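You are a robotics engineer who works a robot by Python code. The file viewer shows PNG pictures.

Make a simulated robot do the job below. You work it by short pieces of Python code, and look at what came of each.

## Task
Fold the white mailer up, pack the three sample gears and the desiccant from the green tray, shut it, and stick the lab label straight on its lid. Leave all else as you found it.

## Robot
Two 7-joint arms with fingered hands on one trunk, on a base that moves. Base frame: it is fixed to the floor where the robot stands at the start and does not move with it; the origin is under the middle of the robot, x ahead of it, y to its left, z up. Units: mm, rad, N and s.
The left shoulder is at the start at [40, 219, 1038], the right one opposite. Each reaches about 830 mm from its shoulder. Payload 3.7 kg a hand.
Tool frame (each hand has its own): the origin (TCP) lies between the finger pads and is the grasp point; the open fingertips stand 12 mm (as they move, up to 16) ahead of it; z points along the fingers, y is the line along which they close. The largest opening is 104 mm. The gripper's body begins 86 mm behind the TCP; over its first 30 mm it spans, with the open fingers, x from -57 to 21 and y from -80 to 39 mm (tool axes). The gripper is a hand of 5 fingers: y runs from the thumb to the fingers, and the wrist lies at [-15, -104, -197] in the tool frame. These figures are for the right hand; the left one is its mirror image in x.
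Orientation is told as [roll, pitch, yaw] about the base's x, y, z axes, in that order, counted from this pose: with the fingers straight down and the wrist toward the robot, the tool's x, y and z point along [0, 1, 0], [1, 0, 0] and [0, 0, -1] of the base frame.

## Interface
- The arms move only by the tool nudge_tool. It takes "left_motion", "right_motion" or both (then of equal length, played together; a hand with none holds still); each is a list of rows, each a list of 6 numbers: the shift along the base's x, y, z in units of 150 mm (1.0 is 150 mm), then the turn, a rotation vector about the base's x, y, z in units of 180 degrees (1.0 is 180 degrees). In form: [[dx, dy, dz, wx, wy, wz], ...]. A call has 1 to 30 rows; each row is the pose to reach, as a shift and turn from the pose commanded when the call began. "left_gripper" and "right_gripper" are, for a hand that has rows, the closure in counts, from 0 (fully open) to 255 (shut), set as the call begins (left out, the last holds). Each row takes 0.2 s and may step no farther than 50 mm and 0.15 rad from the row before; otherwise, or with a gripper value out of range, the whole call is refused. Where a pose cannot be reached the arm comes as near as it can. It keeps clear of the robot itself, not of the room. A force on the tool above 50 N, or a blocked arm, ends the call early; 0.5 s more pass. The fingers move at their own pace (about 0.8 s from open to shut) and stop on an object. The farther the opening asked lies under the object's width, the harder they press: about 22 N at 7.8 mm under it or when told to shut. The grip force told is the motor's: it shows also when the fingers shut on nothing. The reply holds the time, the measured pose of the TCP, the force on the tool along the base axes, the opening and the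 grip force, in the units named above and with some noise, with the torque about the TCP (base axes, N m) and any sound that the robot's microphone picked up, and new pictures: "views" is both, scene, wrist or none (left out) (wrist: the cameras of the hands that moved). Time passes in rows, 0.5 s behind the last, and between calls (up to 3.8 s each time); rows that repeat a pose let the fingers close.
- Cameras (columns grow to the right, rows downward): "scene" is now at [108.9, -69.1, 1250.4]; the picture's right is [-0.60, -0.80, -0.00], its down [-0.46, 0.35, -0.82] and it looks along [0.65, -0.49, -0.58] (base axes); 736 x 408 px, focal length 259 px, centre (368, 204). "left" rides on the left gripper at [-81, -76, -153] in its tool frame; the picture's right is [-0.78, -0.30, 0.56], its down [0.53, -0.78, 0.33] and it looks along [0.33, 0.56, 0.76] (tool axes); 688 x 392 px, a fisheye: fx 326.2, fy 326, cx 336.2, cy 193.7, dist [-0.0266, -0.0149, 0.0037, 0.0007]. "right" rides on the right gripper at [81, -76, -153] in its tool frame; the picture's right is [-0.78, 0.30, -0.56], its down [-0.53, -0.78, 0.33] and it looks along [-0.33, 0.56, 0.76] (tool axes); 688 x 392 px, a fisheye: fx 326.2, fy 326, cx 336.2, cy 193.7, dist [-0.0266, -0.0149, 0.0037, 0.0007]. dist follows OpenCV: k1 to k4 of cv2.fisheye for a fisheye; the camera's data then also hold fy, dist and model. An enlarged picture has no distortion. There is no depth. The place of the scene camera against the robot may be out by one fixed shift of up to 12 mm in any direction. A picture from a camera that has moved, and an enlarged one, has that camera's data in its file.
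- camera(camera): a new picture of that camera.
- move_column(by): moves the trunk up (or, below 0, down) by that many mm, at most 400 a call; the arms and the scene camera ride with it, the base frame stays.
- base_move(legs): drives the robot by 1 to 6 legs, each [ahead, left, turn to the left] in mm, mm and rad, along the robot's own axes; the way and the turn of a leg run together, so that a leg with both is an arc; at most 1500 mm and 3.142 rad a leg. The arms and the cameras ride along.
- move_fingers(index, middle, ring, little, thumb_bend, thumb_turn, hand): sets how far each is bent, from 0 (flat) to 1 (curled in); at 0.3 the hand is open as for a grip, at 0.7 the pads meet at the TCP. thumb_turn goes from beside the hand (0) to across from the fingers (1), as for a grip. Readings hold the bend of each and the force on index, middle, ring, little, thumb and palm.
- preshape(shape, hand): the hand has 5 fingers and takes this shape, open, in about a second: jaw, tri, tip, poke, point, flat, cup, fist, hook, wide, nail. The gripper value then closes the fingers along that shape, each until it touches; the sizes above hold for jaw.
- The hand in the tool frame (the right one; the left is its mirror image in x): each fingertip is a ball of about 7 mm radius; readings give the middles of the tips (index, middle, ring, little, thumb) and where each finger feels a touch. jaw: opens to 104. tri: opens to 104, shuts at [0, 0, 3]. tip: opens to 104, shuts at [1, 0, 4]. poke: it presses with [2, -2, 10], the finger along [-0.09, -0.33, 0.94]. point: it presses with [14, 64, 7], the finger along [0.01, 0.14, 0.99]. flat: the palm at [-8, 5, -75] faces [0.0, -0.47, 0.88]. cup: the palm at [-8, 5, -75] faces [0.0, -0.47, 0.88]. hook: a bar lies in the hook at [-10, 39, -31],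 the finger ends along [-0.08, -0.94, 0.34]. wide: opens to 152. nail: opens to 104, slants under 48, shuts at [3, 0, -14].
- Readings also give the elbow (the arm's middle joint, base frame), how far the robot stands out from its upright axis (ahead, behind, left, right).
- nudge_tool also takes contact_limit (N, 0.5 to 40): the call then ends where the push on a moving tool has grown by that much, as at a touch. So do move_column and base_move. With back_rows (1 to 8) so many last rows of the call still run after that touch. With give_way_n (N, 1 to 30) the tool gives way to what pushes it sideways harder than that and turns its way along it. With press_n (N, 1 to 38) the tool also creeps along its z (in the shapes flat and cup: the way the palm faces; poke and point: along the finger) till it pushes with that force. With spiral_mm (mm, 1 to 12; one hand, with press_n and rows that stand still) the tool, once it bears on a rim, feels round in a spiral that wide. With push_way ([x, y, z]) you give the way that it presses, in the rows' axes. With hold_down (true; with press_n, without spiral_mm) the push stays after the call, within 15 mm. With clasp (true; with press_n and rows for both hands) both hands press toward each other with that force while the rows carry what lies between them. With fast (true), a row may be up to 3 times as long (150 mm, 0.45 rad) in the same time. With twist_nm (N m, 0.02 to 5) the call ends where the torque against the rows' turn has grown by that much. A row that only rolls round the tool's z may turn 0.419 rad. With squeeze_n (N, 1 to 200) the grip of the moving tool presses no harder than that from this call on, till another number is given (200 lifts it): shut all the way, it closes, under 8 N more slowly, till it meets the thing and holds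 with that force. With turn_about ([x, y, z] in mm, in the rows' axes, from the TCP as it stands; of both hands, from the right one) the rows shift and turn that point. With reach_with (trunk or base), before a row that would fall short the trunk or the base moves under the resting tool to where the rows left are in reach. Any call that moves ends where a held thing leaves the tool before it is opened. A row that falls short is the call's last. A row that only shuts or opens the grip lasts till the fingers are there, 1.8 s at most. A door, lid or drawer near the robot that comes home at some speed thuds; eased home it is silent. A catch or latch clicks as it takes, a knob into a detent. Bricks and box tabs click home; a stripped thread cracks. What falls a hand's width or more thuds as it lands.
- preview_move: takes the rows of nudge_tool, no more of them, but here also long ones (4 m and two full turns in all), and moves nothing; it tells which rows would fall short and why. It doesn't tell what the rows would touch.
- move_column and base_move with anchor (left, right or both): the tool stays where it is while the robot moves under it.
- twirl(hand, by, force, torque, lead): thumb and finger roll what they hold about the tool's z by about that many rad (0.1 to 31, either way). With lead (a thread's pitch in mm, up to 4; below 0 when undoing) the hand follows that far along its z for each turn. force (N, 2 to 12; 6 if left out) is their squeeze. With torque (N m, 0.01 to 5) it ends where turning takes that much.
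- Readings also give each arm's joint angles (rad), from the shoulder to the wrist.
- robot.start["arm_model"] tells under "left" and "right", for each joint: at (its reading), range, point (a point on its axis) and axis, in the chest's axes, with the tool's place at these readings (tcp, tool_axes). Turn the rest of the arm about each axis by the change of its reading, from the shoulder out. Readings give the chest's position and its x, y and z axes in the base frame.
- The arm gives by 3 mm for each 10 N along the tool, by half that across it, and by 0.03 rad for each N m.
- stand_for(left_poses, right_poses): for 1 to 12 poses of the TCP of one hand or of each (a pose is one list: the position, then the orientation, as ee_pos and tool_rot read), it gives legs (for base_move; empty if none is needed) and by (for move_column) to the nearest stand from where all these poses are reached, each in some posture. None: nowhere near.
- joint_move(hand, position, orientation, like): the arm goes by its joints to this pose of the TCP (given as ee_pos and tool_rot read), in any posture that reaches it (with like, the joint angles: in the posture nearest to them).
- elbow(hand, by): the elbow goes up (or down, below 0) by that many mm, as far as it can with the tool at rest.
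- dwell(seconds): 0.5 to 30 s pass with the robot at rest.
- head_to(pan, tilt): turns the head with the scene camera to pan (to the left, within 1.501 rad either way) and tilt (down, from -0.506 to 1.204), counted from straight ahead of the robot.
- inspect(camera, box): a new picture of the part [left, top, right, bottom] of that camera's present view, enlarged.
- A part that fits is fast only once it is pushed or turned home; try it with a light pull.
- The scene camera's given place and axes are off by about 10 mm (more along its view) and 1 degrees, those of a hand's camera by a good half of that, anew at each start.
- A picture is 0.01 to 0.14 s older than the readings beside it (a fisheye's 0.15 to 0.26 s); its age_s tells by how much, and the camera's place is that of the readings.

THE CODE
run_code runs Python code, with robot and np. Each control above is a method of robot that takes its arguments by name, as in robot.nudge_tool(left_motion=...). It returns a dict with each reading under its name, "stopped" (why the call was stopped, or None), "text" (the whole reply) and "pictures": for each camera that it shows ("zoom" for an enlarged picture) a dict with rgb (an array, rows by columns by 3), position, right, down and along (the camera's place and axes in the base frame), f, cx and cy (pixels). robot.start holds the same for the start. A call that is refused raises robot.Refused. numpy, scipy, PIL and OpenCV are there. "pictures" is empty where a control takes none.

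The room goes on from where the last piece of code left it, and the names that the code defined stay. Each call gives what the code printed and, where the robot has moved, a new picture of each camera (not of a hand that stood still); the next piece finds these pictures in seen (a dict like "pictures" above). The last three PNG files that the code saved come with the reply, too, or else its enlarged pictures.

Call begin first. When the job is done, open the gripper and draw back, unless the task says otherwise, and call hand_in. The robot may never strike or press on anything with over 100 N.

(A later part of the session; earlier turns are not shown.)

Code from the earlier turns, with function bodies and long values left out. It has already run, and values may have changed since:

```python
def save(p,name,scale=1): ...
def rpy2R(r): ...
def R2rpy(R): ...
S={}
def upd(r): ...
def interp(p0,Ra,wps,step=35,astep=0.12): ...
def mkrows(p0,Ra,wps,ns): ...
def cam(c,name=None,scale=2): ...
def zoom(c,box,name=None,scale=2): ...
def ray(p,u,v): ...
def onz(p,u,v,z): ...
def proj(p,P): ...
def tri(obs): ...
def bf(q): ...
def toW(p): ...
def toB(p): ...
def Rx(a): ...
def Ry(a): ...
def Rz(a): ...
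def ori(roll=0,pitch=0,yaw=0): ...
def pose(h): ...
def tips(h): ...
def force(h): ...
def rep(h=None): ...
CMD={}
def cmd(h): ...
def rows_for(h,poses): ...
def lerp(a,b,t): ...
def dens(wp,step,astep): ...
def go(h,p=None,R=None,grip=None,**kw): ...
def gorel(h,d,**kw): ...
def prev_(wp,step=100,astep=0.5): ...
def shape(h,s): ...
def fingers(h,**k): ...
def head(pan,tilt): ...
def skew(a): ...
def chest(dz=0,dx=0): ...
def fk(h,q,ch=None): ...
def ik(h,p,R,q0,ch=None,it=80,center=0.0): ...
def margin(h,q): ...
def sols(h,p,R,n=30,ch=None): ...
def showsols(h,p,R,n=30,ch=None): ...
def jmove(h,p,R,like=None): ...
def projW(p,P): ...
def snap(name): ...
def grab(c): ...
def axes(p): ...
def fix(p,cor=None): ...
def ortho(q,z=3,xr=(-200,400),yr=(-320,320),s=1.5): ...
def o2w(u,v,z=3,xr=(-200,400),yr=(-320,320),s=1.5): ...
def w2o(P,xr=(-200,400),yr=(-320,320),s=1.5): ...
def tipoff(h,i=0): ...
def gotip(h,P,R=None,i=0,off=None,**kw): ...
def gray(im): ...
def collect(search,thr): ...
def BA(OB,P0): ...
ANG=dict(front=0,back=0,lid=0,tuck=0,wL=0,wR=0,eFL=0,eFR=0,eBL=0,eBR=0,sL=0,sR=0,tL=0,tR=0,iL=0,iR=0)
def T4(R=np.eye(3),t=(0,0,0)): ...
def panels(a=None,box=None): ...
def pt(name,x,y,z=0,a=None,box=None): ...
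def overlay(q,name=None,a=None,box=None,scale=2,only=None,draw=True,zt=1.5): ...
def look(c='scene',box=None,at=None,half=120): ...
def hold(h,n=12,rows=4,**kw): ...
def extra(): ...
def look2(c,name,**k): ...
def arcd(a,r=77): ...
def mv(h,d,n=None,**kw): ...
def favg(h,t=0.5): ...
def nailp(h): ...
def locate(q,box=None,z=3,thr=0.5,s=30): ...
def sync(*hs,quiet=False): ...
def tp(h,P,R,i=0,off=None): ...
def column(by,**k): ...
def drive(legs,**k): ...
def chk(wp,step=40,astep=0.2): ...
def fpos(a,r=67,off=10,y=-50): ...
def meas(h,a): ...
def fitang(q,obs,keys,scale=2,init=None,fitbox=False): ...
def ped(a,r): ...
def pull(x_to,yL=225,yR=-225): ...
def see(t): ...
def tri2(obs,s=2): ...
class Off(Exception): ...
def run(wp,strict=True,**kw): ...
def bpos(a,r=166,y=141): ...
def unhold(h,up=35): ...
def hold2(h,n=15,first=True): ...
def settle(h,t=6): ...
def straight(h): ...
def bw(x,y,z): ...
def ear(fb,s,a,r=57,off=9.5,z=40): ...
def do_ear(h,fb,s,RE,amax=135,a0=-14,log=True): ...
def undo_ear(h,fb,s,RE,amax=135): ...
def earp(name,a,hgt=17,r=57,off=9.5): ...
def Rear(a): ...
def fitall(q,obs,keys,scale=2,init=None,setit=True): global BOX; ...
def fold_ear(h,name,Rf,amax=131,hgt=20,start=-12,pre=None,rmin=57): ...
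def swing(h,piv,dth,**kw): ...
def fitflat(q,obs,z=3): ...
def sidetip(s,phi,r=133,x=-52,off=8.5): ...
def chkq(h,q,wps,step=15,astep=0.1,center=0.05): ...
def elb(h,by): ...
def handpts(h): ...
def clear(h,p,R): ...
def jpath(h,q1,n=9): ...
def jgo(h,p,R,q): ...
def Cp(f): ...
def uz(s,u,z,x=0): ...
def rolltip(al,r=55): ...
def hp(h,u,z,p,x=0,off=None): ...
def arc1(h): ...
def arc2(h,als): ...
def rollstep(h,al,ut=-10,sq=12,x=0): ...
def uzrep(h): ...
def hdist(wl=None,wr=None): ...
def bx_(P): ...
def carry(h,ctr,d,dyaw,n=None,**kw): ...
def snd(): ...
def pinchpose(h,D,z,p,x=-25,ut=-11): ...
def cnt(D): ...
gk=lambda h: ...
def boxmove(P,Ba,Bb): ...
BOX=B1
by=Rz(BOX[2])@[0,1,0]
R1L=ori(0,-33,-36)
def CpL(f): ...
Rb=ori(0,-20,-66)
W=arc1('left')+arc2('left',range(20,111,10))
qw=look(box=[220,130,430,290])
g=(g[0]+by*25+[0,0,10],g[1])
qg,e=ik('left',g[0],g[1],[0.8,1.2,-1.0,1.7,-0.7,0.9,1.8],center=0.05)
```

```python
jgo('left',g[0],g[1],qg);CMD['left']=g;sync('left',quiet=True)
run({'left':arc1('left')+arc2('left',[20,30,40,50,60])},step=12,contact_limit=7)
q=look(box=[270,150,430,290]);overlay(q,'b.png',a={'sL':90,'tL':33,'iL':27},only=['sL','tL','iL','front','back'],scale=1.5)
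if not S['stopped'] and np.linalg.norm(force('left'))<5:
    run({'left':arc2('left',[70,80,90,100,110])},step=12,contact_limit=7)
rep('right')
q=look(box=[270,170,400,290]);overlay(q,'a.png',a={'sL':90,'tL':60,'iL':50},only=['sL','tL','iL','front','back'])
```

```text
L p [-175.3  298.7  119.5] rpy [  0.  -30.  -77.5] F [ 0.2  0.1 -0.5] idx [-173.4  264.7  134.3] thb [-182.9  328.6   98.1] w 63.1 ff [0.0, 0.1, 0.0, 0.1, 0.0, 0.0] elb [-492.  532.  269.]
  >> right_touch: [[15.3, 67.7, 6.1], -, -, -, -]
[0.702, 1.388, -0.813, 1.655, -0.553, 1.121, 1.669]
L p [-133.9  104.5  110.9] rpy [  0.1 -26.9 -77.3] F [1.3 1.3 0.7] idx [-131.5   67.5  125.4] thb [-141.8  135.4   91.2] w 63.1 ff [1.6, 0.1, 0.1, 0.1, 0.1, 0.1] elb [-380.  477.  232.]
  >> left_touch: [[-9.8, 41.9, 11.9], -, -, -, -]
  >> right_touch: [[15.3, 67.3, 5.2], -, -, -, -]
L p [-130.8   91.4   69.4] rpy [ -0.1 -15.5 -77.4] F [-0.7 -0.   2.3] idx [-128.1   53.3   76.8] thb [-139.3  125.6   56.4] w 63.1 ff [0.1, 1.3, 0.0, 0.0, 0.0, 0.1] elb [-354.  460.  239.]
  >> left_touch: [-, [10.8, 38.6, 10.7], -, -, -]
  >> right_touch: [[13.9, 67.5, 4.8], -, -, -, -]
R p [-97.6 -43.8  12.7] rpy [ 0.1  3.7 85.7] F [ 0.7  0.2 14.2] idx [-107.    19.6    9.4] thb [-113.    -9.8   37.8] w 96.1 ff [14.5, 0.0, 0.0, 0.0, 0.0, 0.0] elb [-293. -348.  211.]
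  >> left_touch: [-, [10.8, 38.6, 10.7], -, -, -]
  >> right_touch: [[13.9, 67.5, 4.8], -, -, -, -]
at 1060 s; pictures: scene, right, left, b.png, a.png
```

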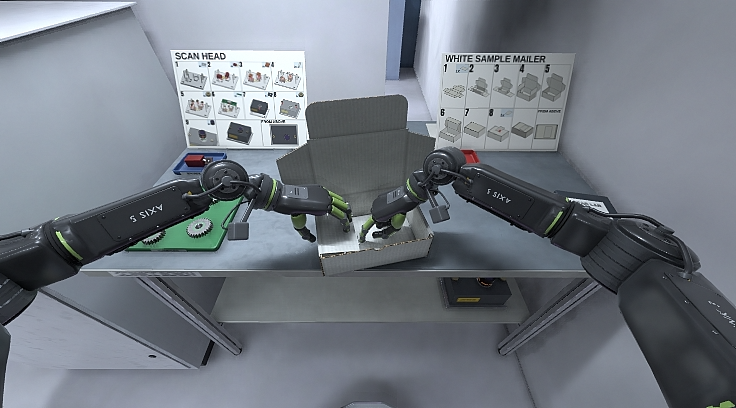

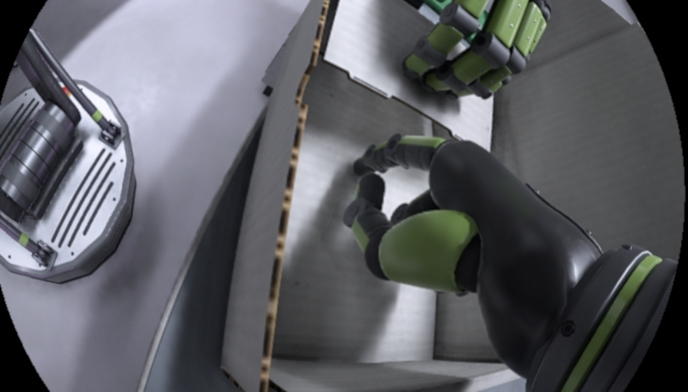

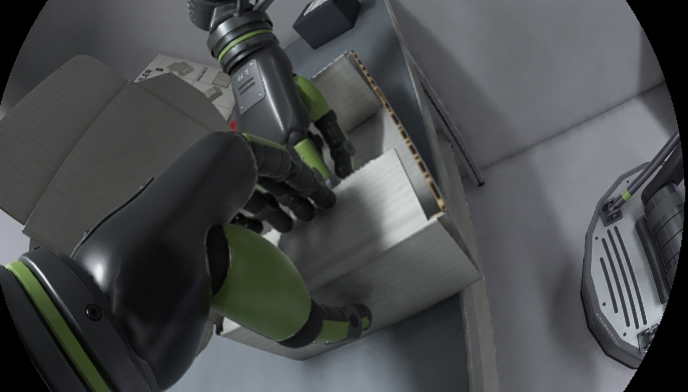

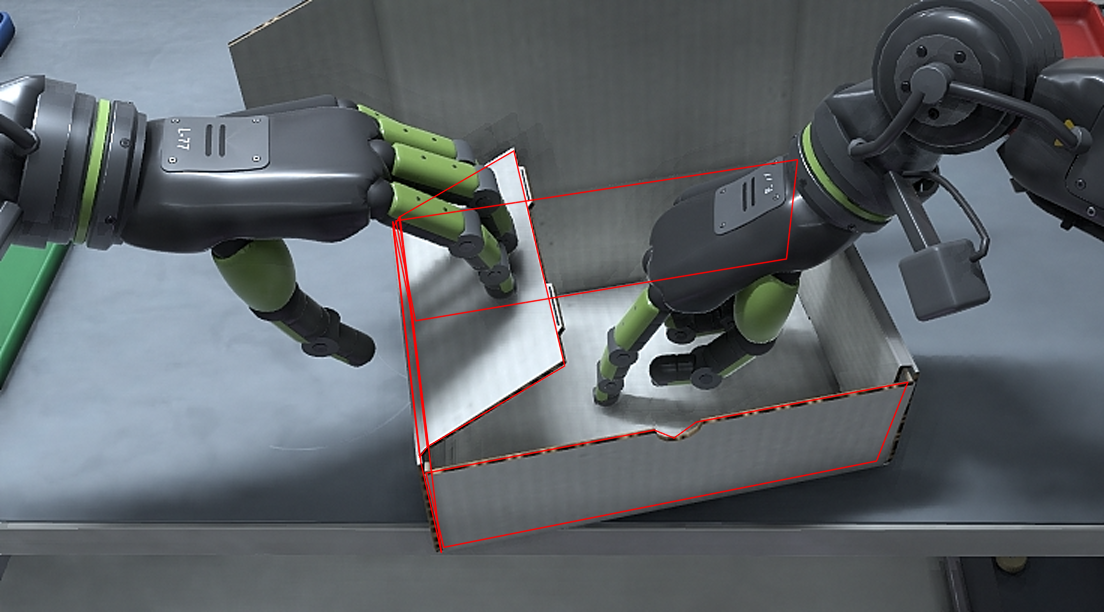

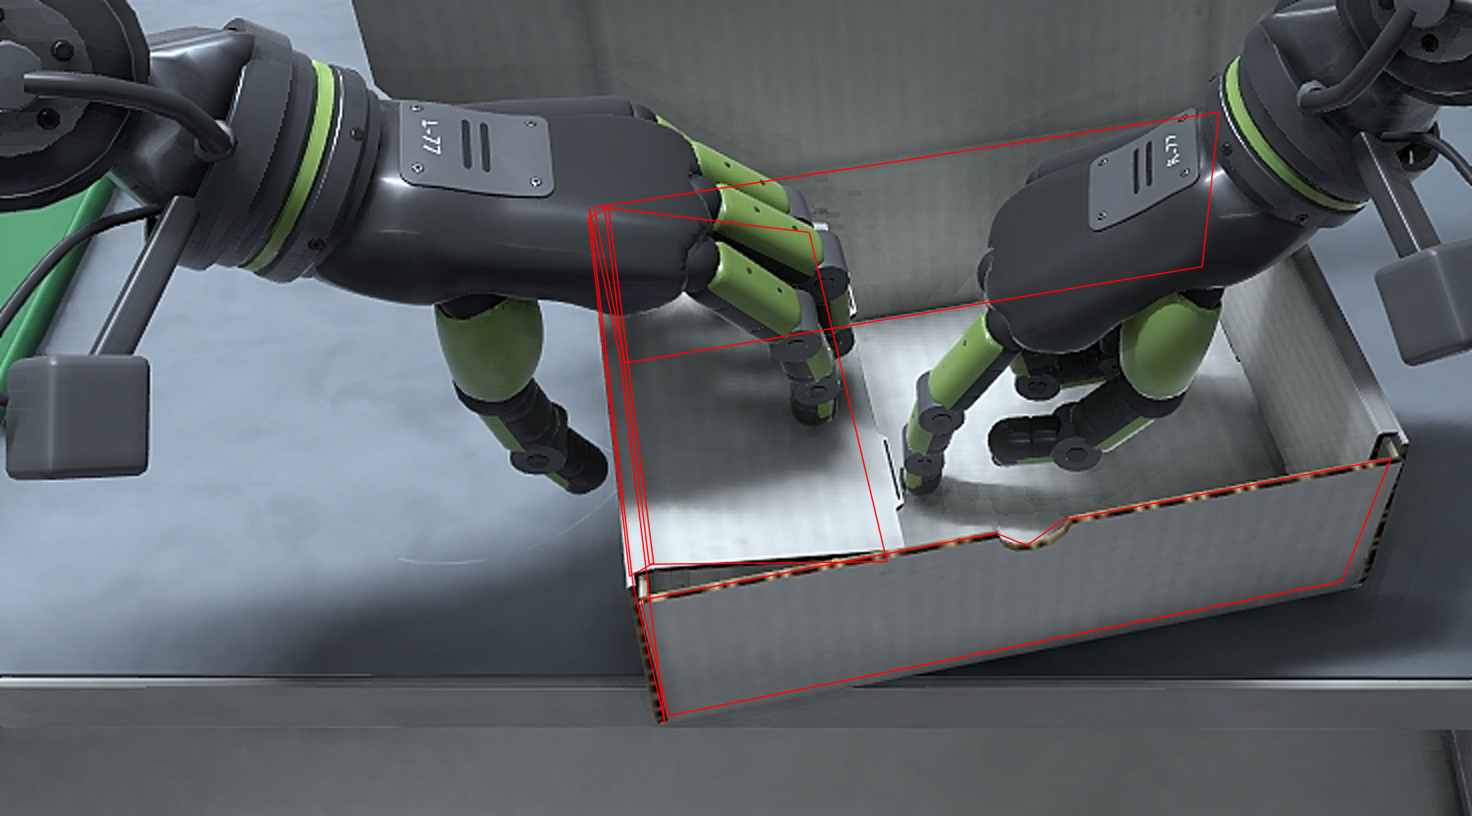

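```python
ok=True
for al in (120,130,140,148,156,164):
    rollstep('left',al,ut=-10.5,x=-8)
    if np.linalg.norm(force('left'))>7 or max(S['left_finger forces'])>6: ok=False;break
if ok:
    for D,z,p in ((40,28,0),(36,16,-4)):
        w=pinchpose('left',D,z,p,x=-22,ut=-11.5);run({'left':[w,w]},quiet=True,lg=cnt(D),squeeze_n=10,step=8);uzrep('left');print(snd())
q2=look('left',at=bw(-62,113,70),half=60);overlay(q2,'c.png',draw=False,scale=1.3)
q=look(box=[290,200,380,285]);overlay(q,'a.png',draw=False,scale=1.6)
```

```text
120 c 116 want [59.6 64.8] mid [60.4 66.6] thb [-11.   55.3] F [-0.1 -0.1  1.3] [0.2, 1.4, 0.0, 0.0, 0.1, 0.0] None []
130 c 131 want [54.5 56.3] mid [57.2 56.5] thb [-6.6 51. ] F [ 0.7 -0.3  0.6] [1.3, 0.8, 0.6, 0.0, 2.3, 0.0] None []
140 c 147 want [48.2 49. ] mid [50.4 50.3] thb [-6.  49.8] F [0.8 1.2 2.3] [1.4, 1.0, 0.3, 0.0, 2.7, 0.0] None []
148 c 161 want [42.5 44.2] mid [42.4 47.2] thb [-6.5 47.3] F [0.8 0.2 3.2] [1.7, 0.7, 0.0, 0.0, 2.9, 0.0] None []
156 c 176 want [36.4 40.3] mid [35.4 42. ] thb [-7.3 44.4] F [0.2 0.4 2.3] [1.5, 0.5, 0.3, 0.1, 3.0, 0.0] None []
164 c 192 want [30.  37.3] mid [29.5 40. ] thb [-6.7 41.4] F [-0.8  3.1  3.9] [2.6, 0.3, 0.4, 0.1, 5.8, 0.0] None []
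left mid [-11.3  30.3  27.7] thb [-22.7 -11.3  29.5] F [ 0.2 -2.2  0.9] [0.8, 1.1, 0.0, 0.1, 0.0, 0.0] stopped in row 3 (left hand): the held thing left the tool; the commanded pose is now the measured one
['stopped in row 3 (left hand): the held thing left the tool; the commanded pose is now the measured one']
!! off left 10.1 0.019
left mid [-10.3  29.4  27.5] thb [-21.4  -5.8  25.6] F [-0.4 -5.6 14.9] [6.7, 4.6, 3.4, 0.8, 7.7, 0.0] None
[]
at 1068 s; pictures: scene, right, left, c.png, a.png
```

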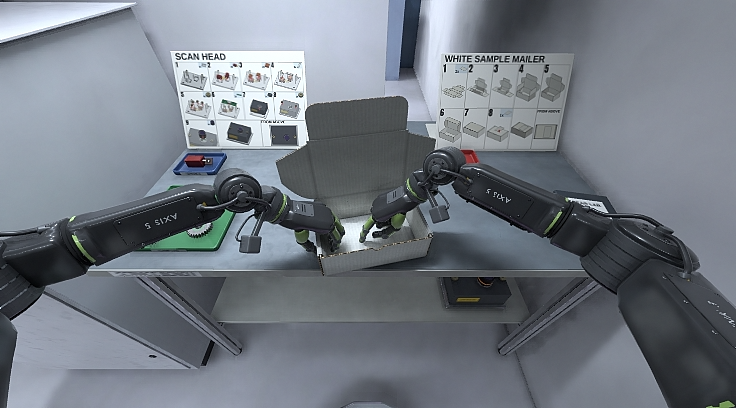

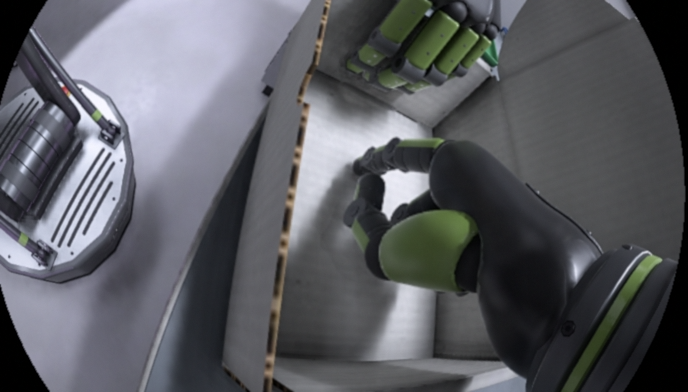

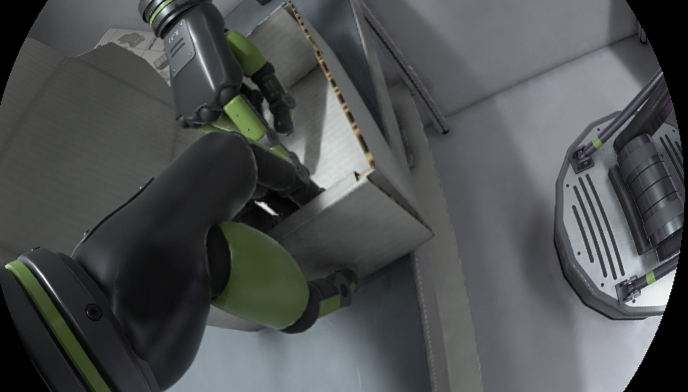

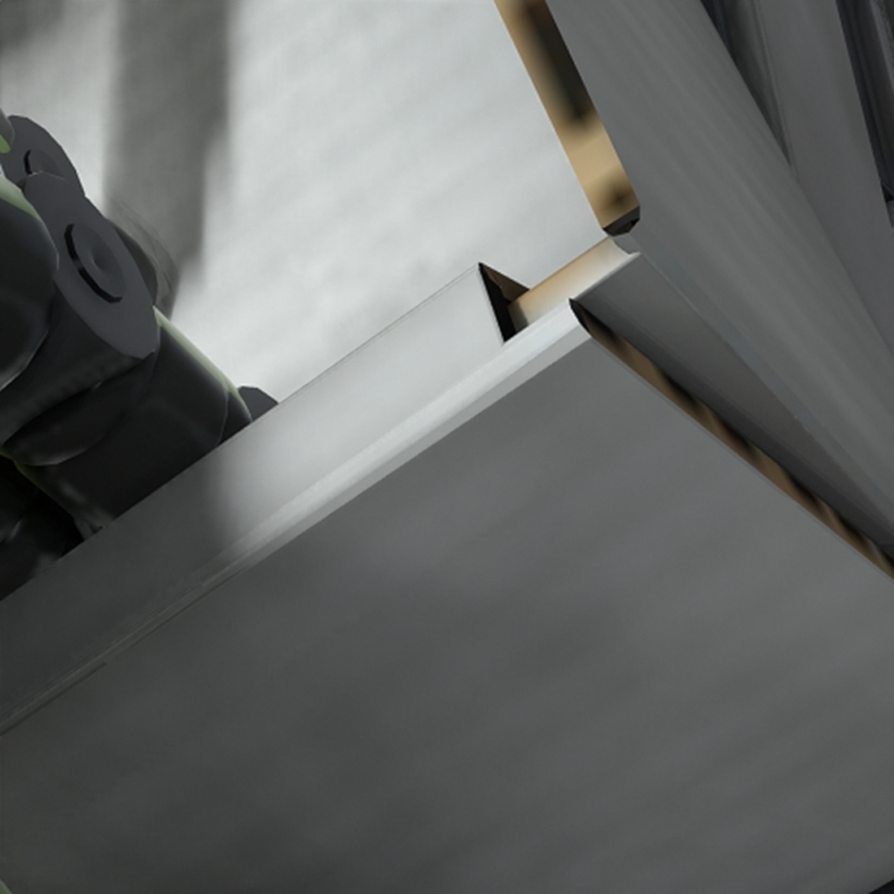

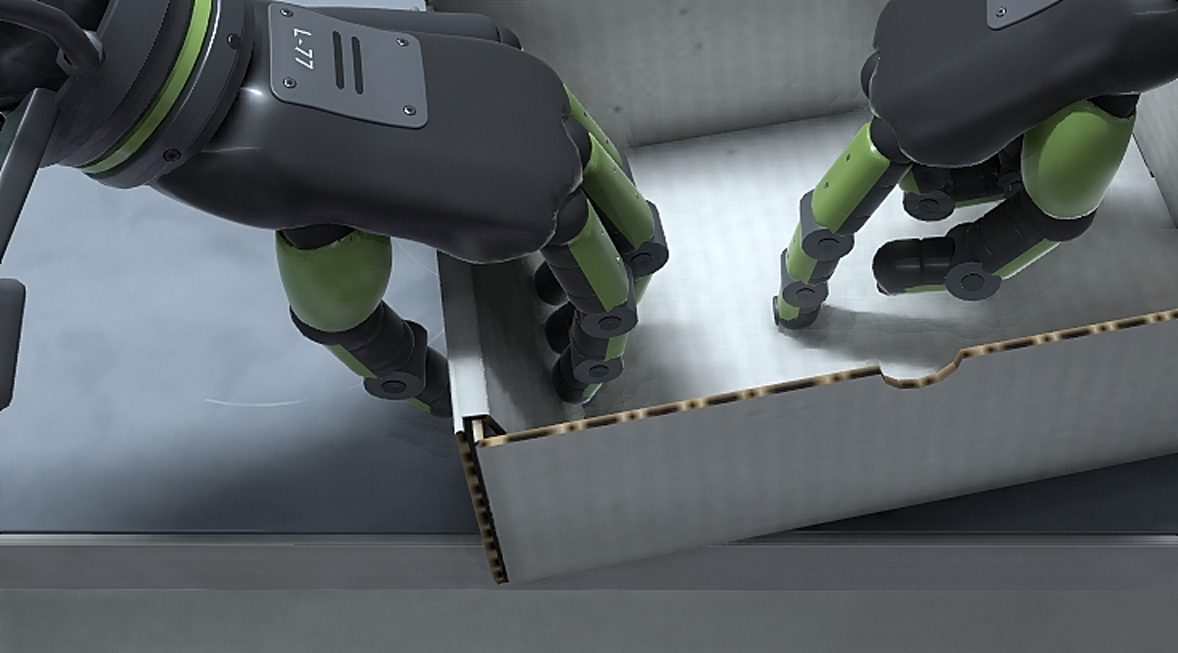

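```python
CMD.pop('left',None)
by=Rz(BOX[2])@[0,1,0];bx=Rz(BOX[2])@[1,0,0]
mv('left',[0,0,9]+by*3,n=3,quiet=True);CMD.pop('left',None);uzrep('left');print(snd())
for c,sq in ((215,8),(230,10),(245,12)):
    mv('left',by*2.0,n=2,quiet=True,lg=c,squeeze_n=sq);CMD.pop('left',None);uzrep('left');print(S['left_width'],snd())
    if any('click' in s for s in snd()): break
rep('right')
q2=look('left',at=bw(-62,113,70),half=60);overlay(q2,'c.png',draw=False,scale=1.3)
q=look(box=[290,200,380,285]);overlay(q,'a.png',draw=False,scale=1.6)
```

```text
!! off left 8.1 0.011
left mid [-12.6  29.3  27.7] thb [-21.9  -7.1  27.3] F [  2.4 -12.    1. ] [5.8, 4.8, 2.4, 1.6, 3.1, 0.0] None
[]
left mid [-11.8  29.6  26.6] thb [-21.9  -6.5  26.4] F [  2.5 -14.4   1.4] [5.9, 5.2, 3.3, 1.5, 2.4, 0.0] None
22.3 []
left mid [-11.1  26.3  27.5] thb [-23.7  -8.7  26.7] F [  3.6 -14.    0.6] [6.9, 5.2, 2.9, 2.4, 3.6, 0.0] None
22.8 []
left mid [-13.8  23.9  26.9] thb [-23.9  -8.5  26.7] F [  4.3 -13.   -0.3] [8.2, 4.9, 3.0, 2.0, 4.0, 0.0] None
22.0 []
R p [-98.8 -43.2  12. ] rpy [ 0.1  3.4 86. ] F [-1.1  3.5 15.5] idx [-108.7   20.1    8.1] thb [-114.5   -9.4   37.3] w 0.3 ff [14.7, 0.0, 0.1, 0.0, 0.0, 0.0] elb [-294. -351.  211.]
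  >> left_touch: [[-6.3, 14.9, 5.8], [10.3, 15.1, 4.9], [28.4, 14.4, 1.2], [42.9, 11.8, -10.8], [0.0, -6.5, 2.6]]
  >> right_touch: [[15.1, 68.1, 5.1], -, -, -, -]
at 1072 s; pictures: scene, left, c.png, a.png
```

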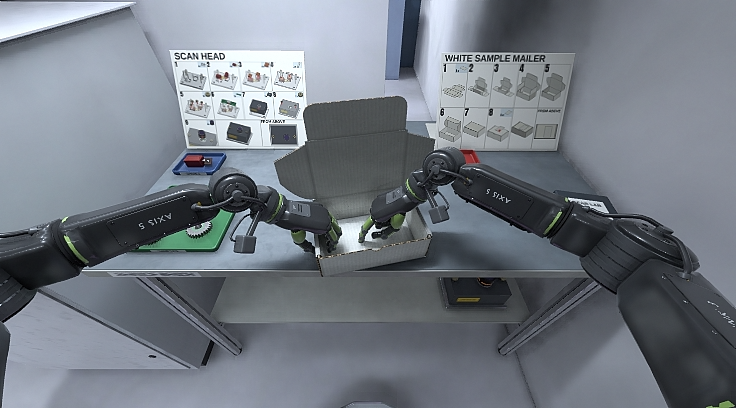

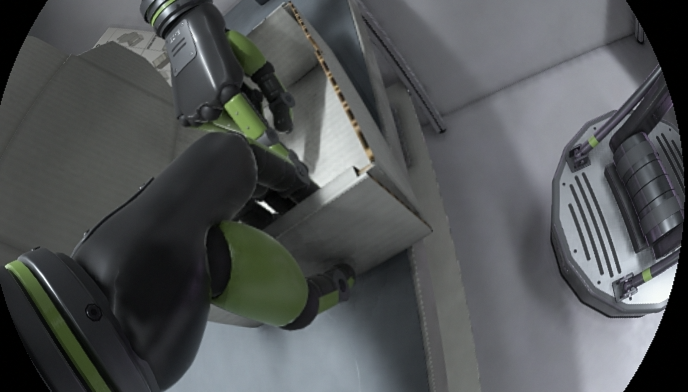

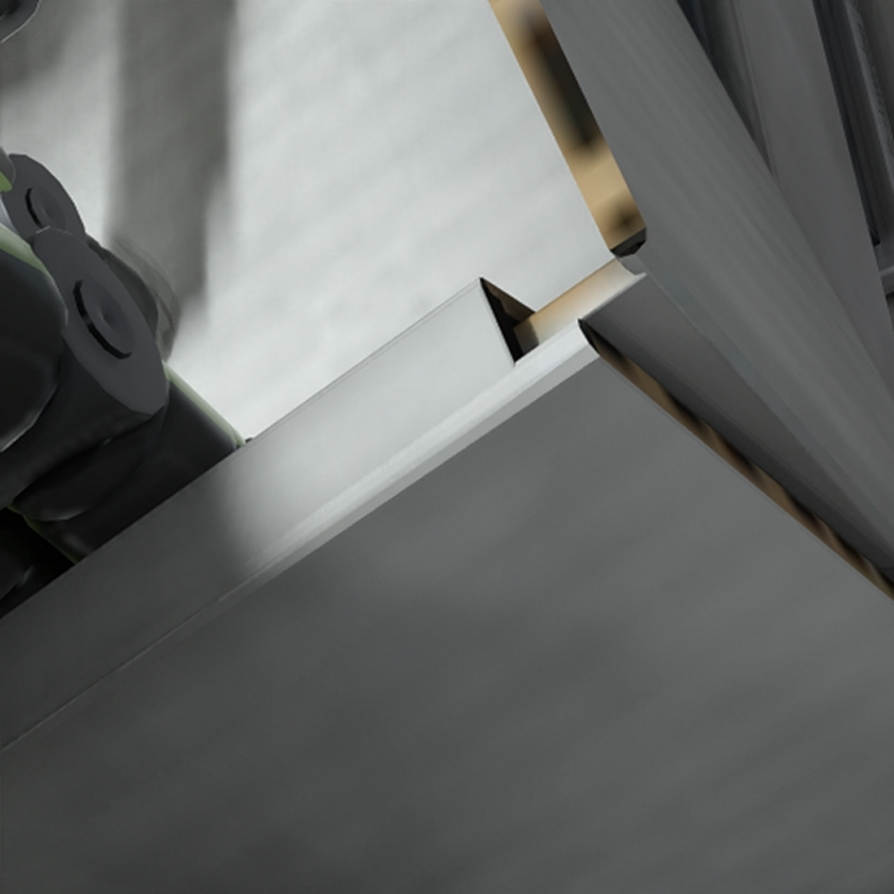

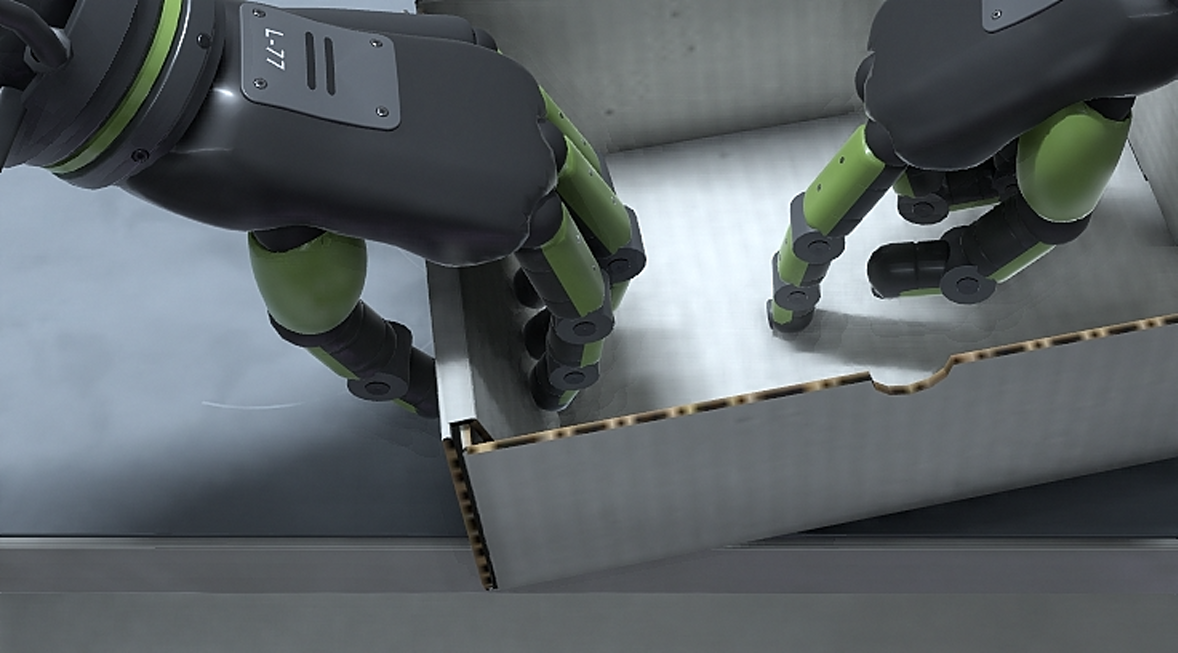

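```python
CMD.pop('left',None)
mv('left',-by*7,n=3,quiet=True,lg=185,squeeze_n=10);CMD.pop('left',None);upd(robot.dwell(seconds=0.6));CMD.pop('left',None);uzrep('left');print(S['left_width'],snd())
qq=look('right',at=bw(0,100,10),half=70);overlay(qq,'b.png',draw=False,scale=1.5)
q=look(box=[290,200,380,285]);overlay(q,'a.png',draw=False,scale=1.6)
```

```text
left mid [-11.5  27.3  26. ] thb [-22.6 -11.7  25.1] F [-0.  -1.  -0.3] [0.4, 0.3, 0.2, 0.0, 0.0, 0.1] None
29.7 []
at 1074 s; pictures: scene, right, left, b.png, a.png
```

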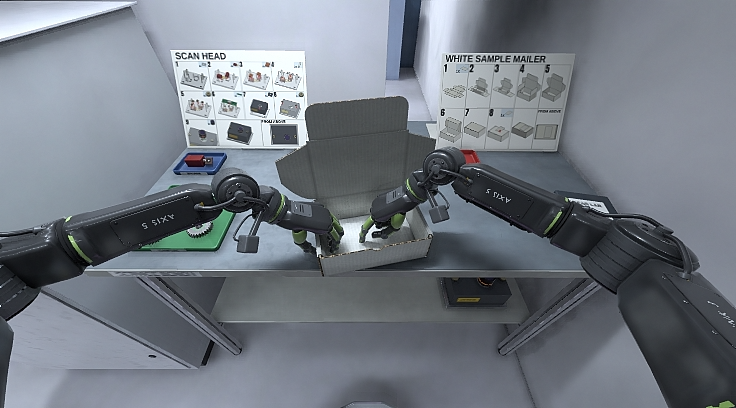

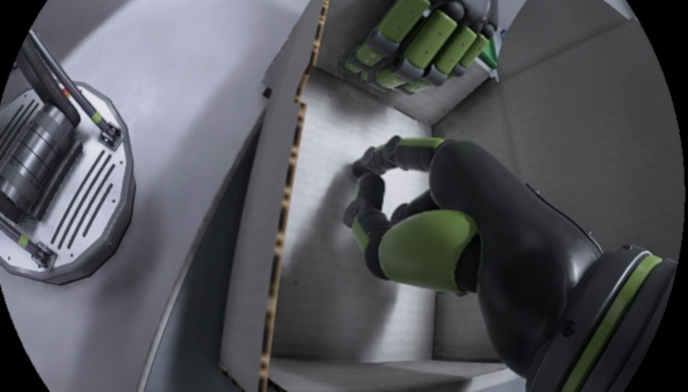

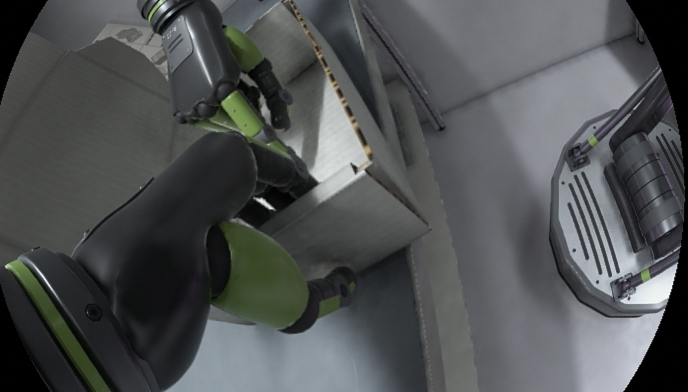

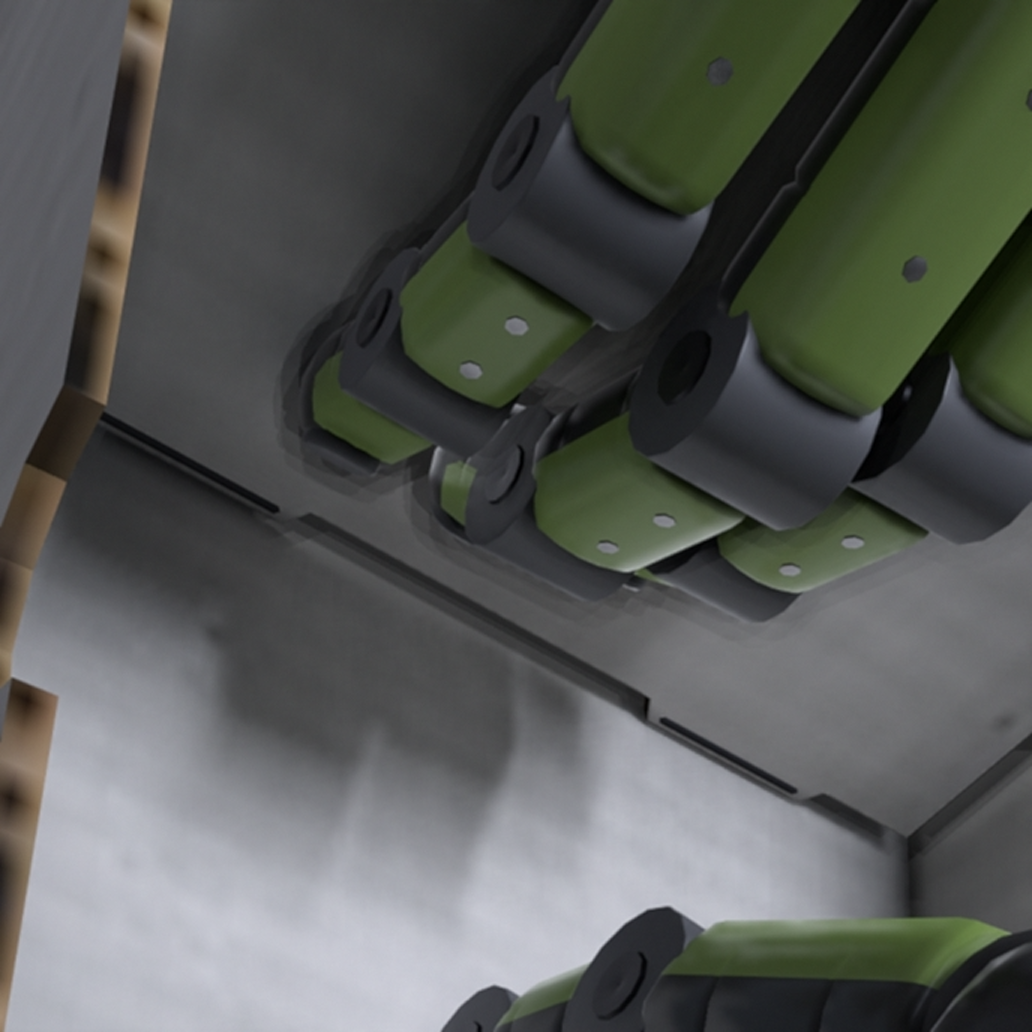

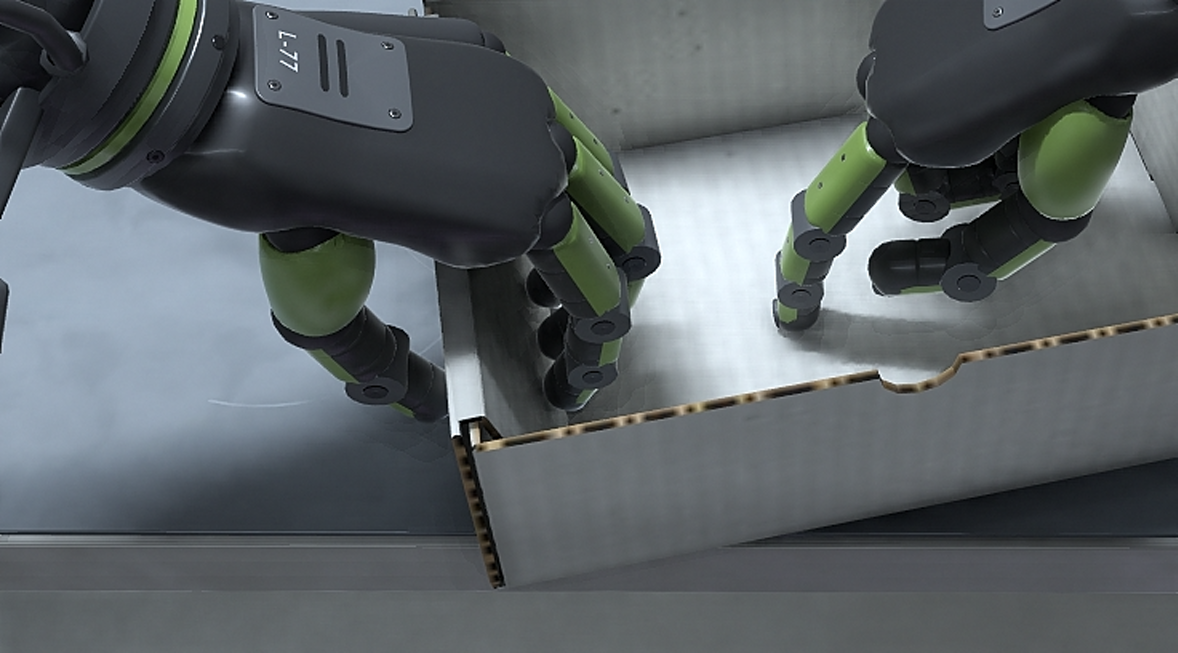

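```python
unhold('right',25)
go('left',grip=165,quiet=True,squeeze_n=10)
mv('left',[0,0,-10]-by*2,n=4,quiet=True,contact_limit=3);uzrep('left');print(S['stopped'])
for sq in (10,16,22):
    run({'left':[(None,None)]*4},quiet=True,lg=255,squeeze_n=sq);uzrep('left');print(S['left_width'],snd())
qq=look('right',at=bw(0,100,10),half=70);overlay(qq,'b.png',draw=False,scale=1.5)
q=look(box=[290,200,380,285]);overlay(q,'a.png',draw=False,scale=1.6)
```

```text
!! off right 12.0 0.045
R p [-99.1 -48.4  27.3] rpy [-0.1  6.  85.7] F [-0.8 -0.1 -0.9] idx [-108.1   15.1   20.5] thb [-114.6  -13.4   51. ] w 0.0 ff [0.0, 0.1, 0.1, 0.1, 0.0, 0.0] elb [-288. -354.  223.]
  >> left_touch: [-, [11.0, 16.6, 5.6], -, -, -]
left mid [-13.9  29.6  16.4] thb [-24.  -20.4  13.8] F [-0.4 -1.4  0.1] [0.0, 0.6, 0.0, 0.0, 0.0, 0.0] None
None
left mid [-13.1  26.7  17.5] thb [-24.5 -10.9  15.8] F [-0.4  0.9  0.4] [3.4, 1.8, 1.5, 0.0, 6.8, 0.1] None
26.7 []
left mid [-13.5  26.1  16.8] thb [-24.8  -8.   14.9] F [-0.7 -1.  -1.1] [6.3, 3.1, 1.9, 0.3, 11.4, 0.1] None
25.0 []
left mid [-14.2  22.5  16.6] thb [-26.   -5.7  17. ] F [ 0.1 -0.3 -0.4] [9.0, 3.8, 1.8, 0.3, 15.2, 0.1] None
20.7 []
at 1083 s; pictures: scene, right, left, b.png, a.png
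```

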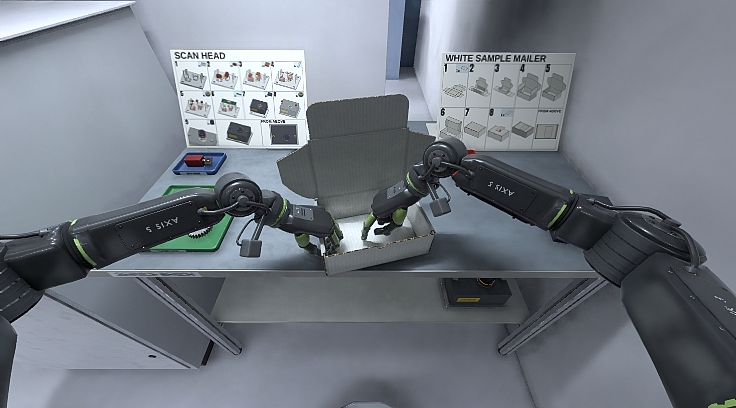

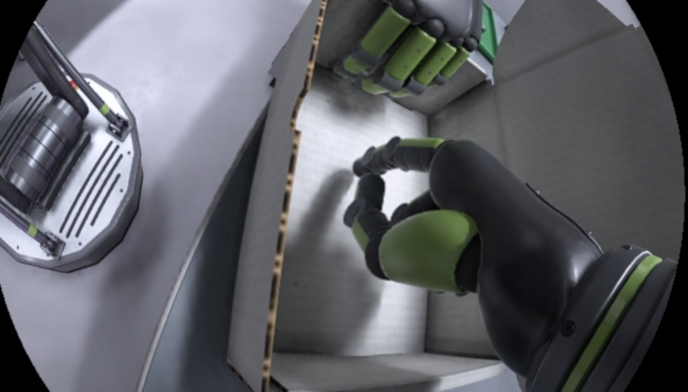

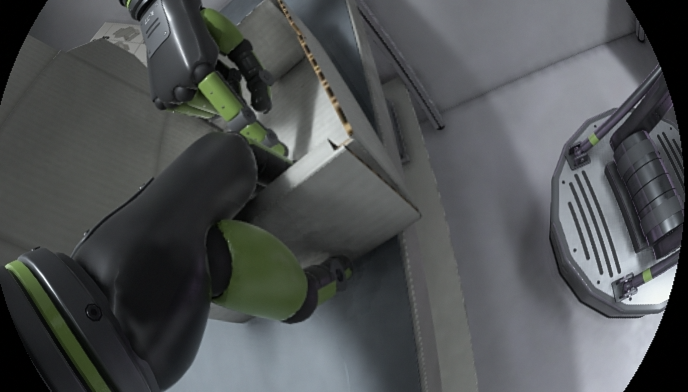

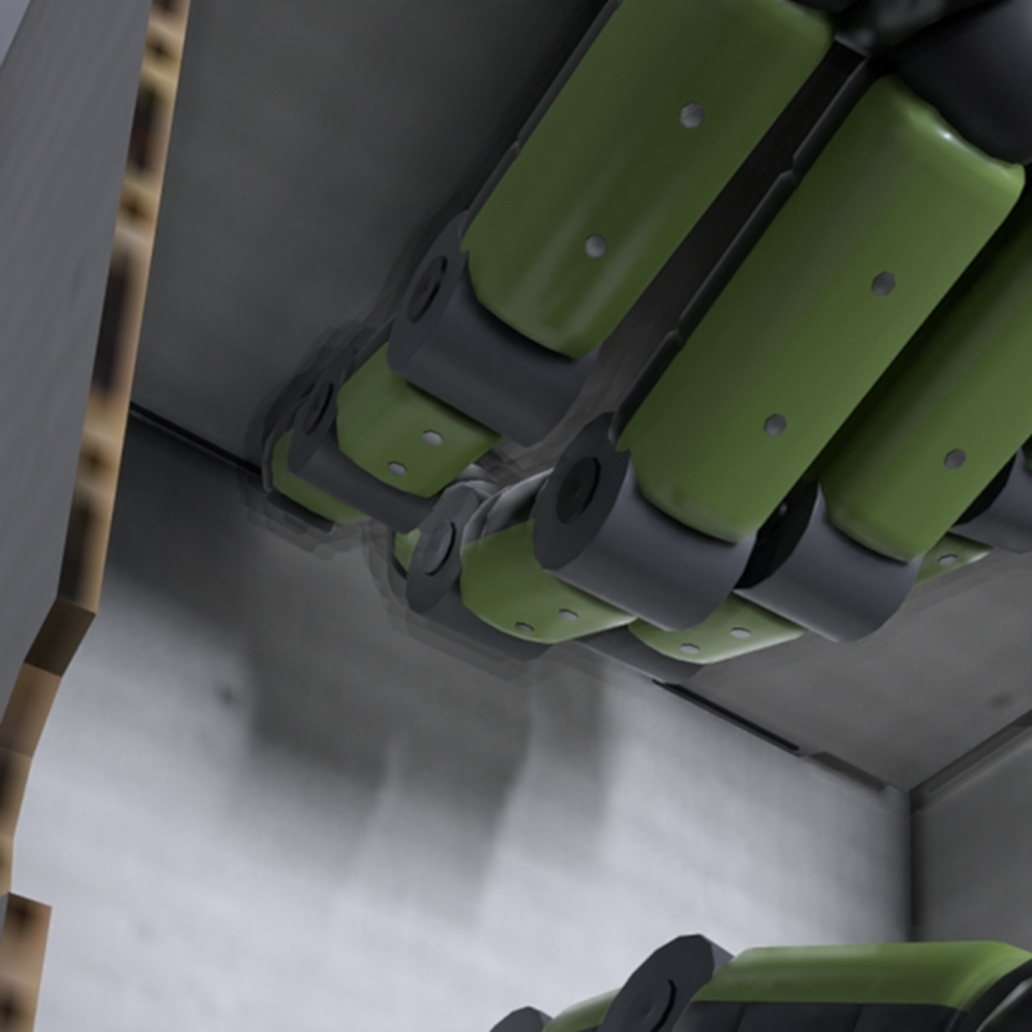

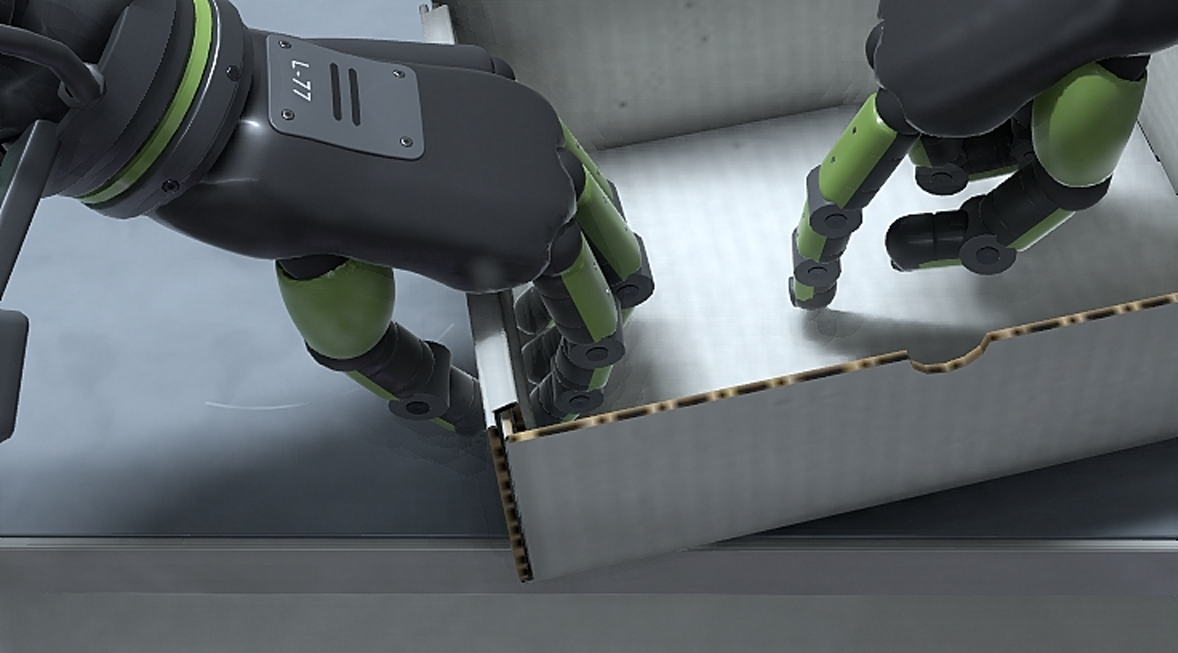

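```python
for sq in (22,24,28):
    run({'left':[(None,None)]*5},quiet=True,lg=255,squeeze_n=sq);uzrep('left');print(S['left_width'],S['left_touch'][0],S['left_touch'][4],snd())
    if snd(): break
qq=look('right',at=bw(0,100,10),half=70);overlay(qq,'b.png',draw=False,scale=1.5)
q2=look('left',at=bw(-62,108,75),half=50);overlay(q2,'c.png',draw=False,scale=1.3)
```

```text
left mid [-14.7  19.5  16.3] thb [-25.1  -0.1  16.8] F [-0.7 -0.7  0. ] [9.5, 4.4, 1.2, 0.7, 15.7, 0.0] None
12.6 [-7.4, 9.8, 2.9] [-0.1, -0.3, 1.3] []
left mid [-12.5  18.8  16.8] thb [-24.    1.   17.5] F [-0.  -0.9  0. ] [10.4, 3.8, 1.3, 0.9, 16.4, 0.1] None
10.8 [-4.8, 9.3, 2.7] [-0.2, 0.4, 2.2] []
left mid [-12.5  18.9  16.9] thb [-24.    1.1  17.6] F [-0.2  0.2  0.1] [10.1, 3.6, 1.7, 1.0, 16.5, 0.0] None
10.8 [-5.5, 9.4, 2.5] [0.1, 0.1, 2.5] []
at 1086 s; pictures: scene, left, b.png, c.png
```

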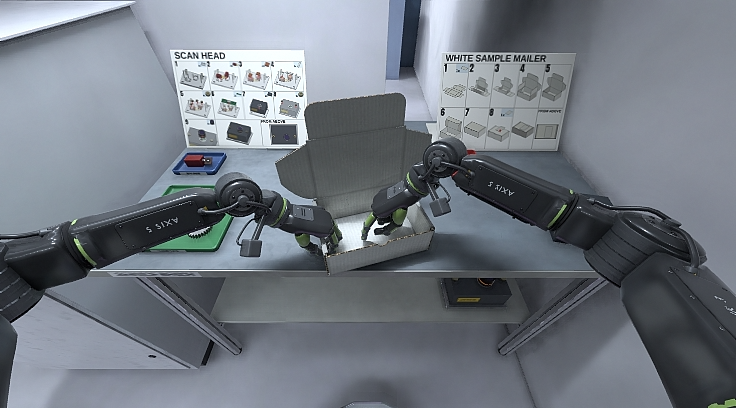

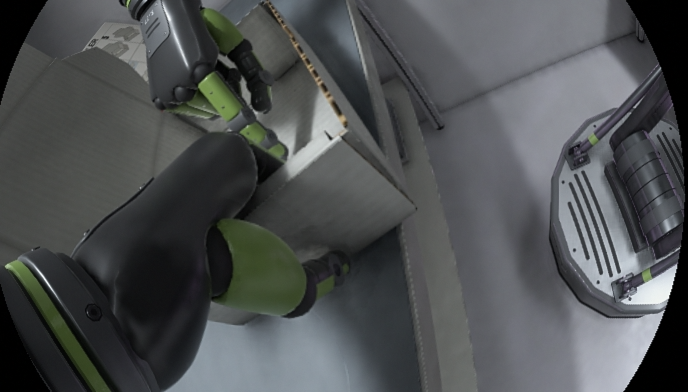

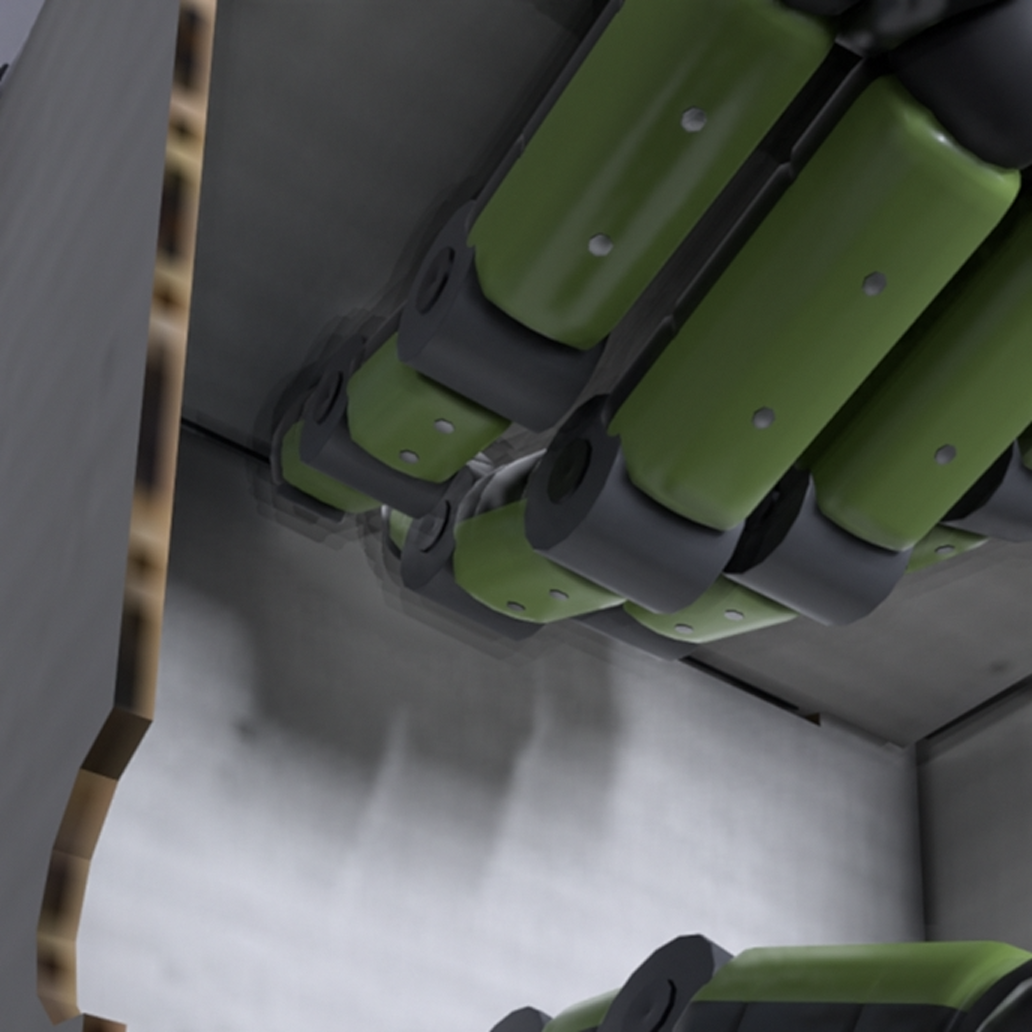

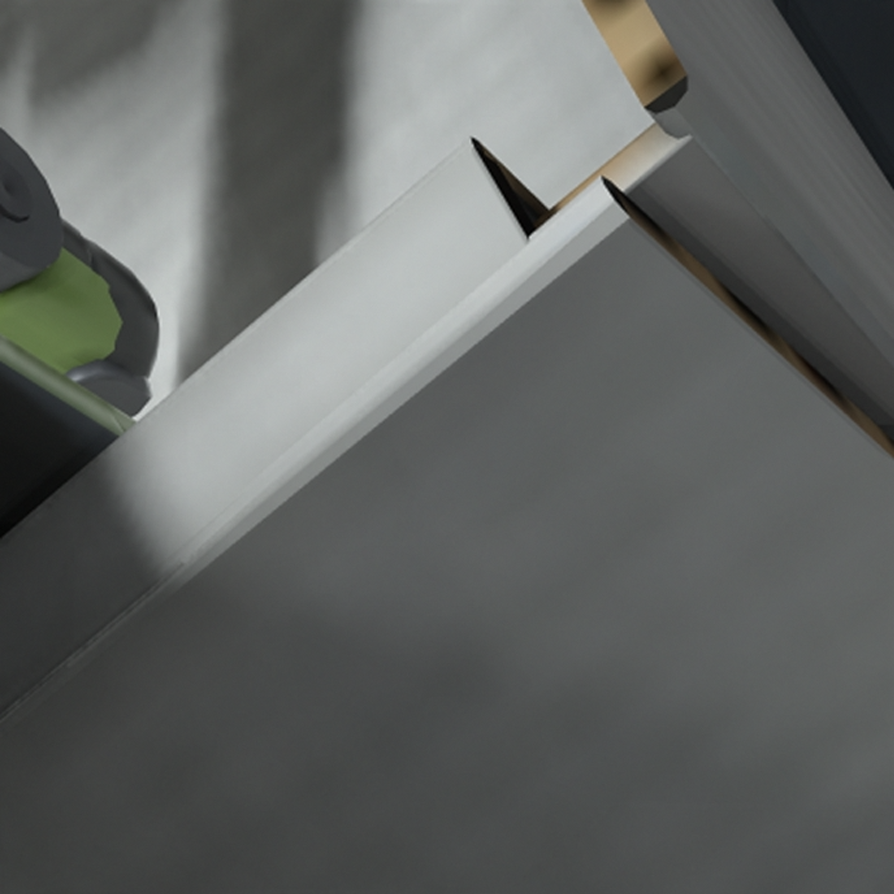

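```python
gotip('right',bw(-10,10,135),quiet=True)
gotip('right',[-190,-170,170],ori(0,6,60),quiet=True)
p,R=cmd('left')
W=[(p+np.array([62,5,0])*t,Rz(-12.5*t)@R) for t in np.linspace(0,1,13)[1:]];chk({'left':W})
run({'left':W},contact_limit=8);print(snd())
qw=look(box=[260,170,470,290]);overlay(qw,'a.png',draw=False)
```

```text
left min margin,joint,row (np.float64(0.46), 7, 0, 12) err 0.0 elbow|y| 450 q [ 1.3   0.69 -1.47  1.38 -1.15  1.03  2.08]
L p [-84.1 113.1  18.1] rpy [ -0.2  -4.  -90. ] F [ 0.8 -0.3  0.5] idx [-89.4 100.1  16.5] thb [-83.8 119.3  16.2] w 9.9 ff [9.8, 5.1, 1.4, 0.2, 16.5, 0.0] elb [-308.  406.  228.]
  >> left_touch: [[-4.1, 7.7, 3.4], [9.6, 6.3, 2.1], [25.8, 6.4, -1.3], -, [0.8, -1.4, 2.0]]
[]
at 1093 s; pictures: scene, right, left, a.png
```

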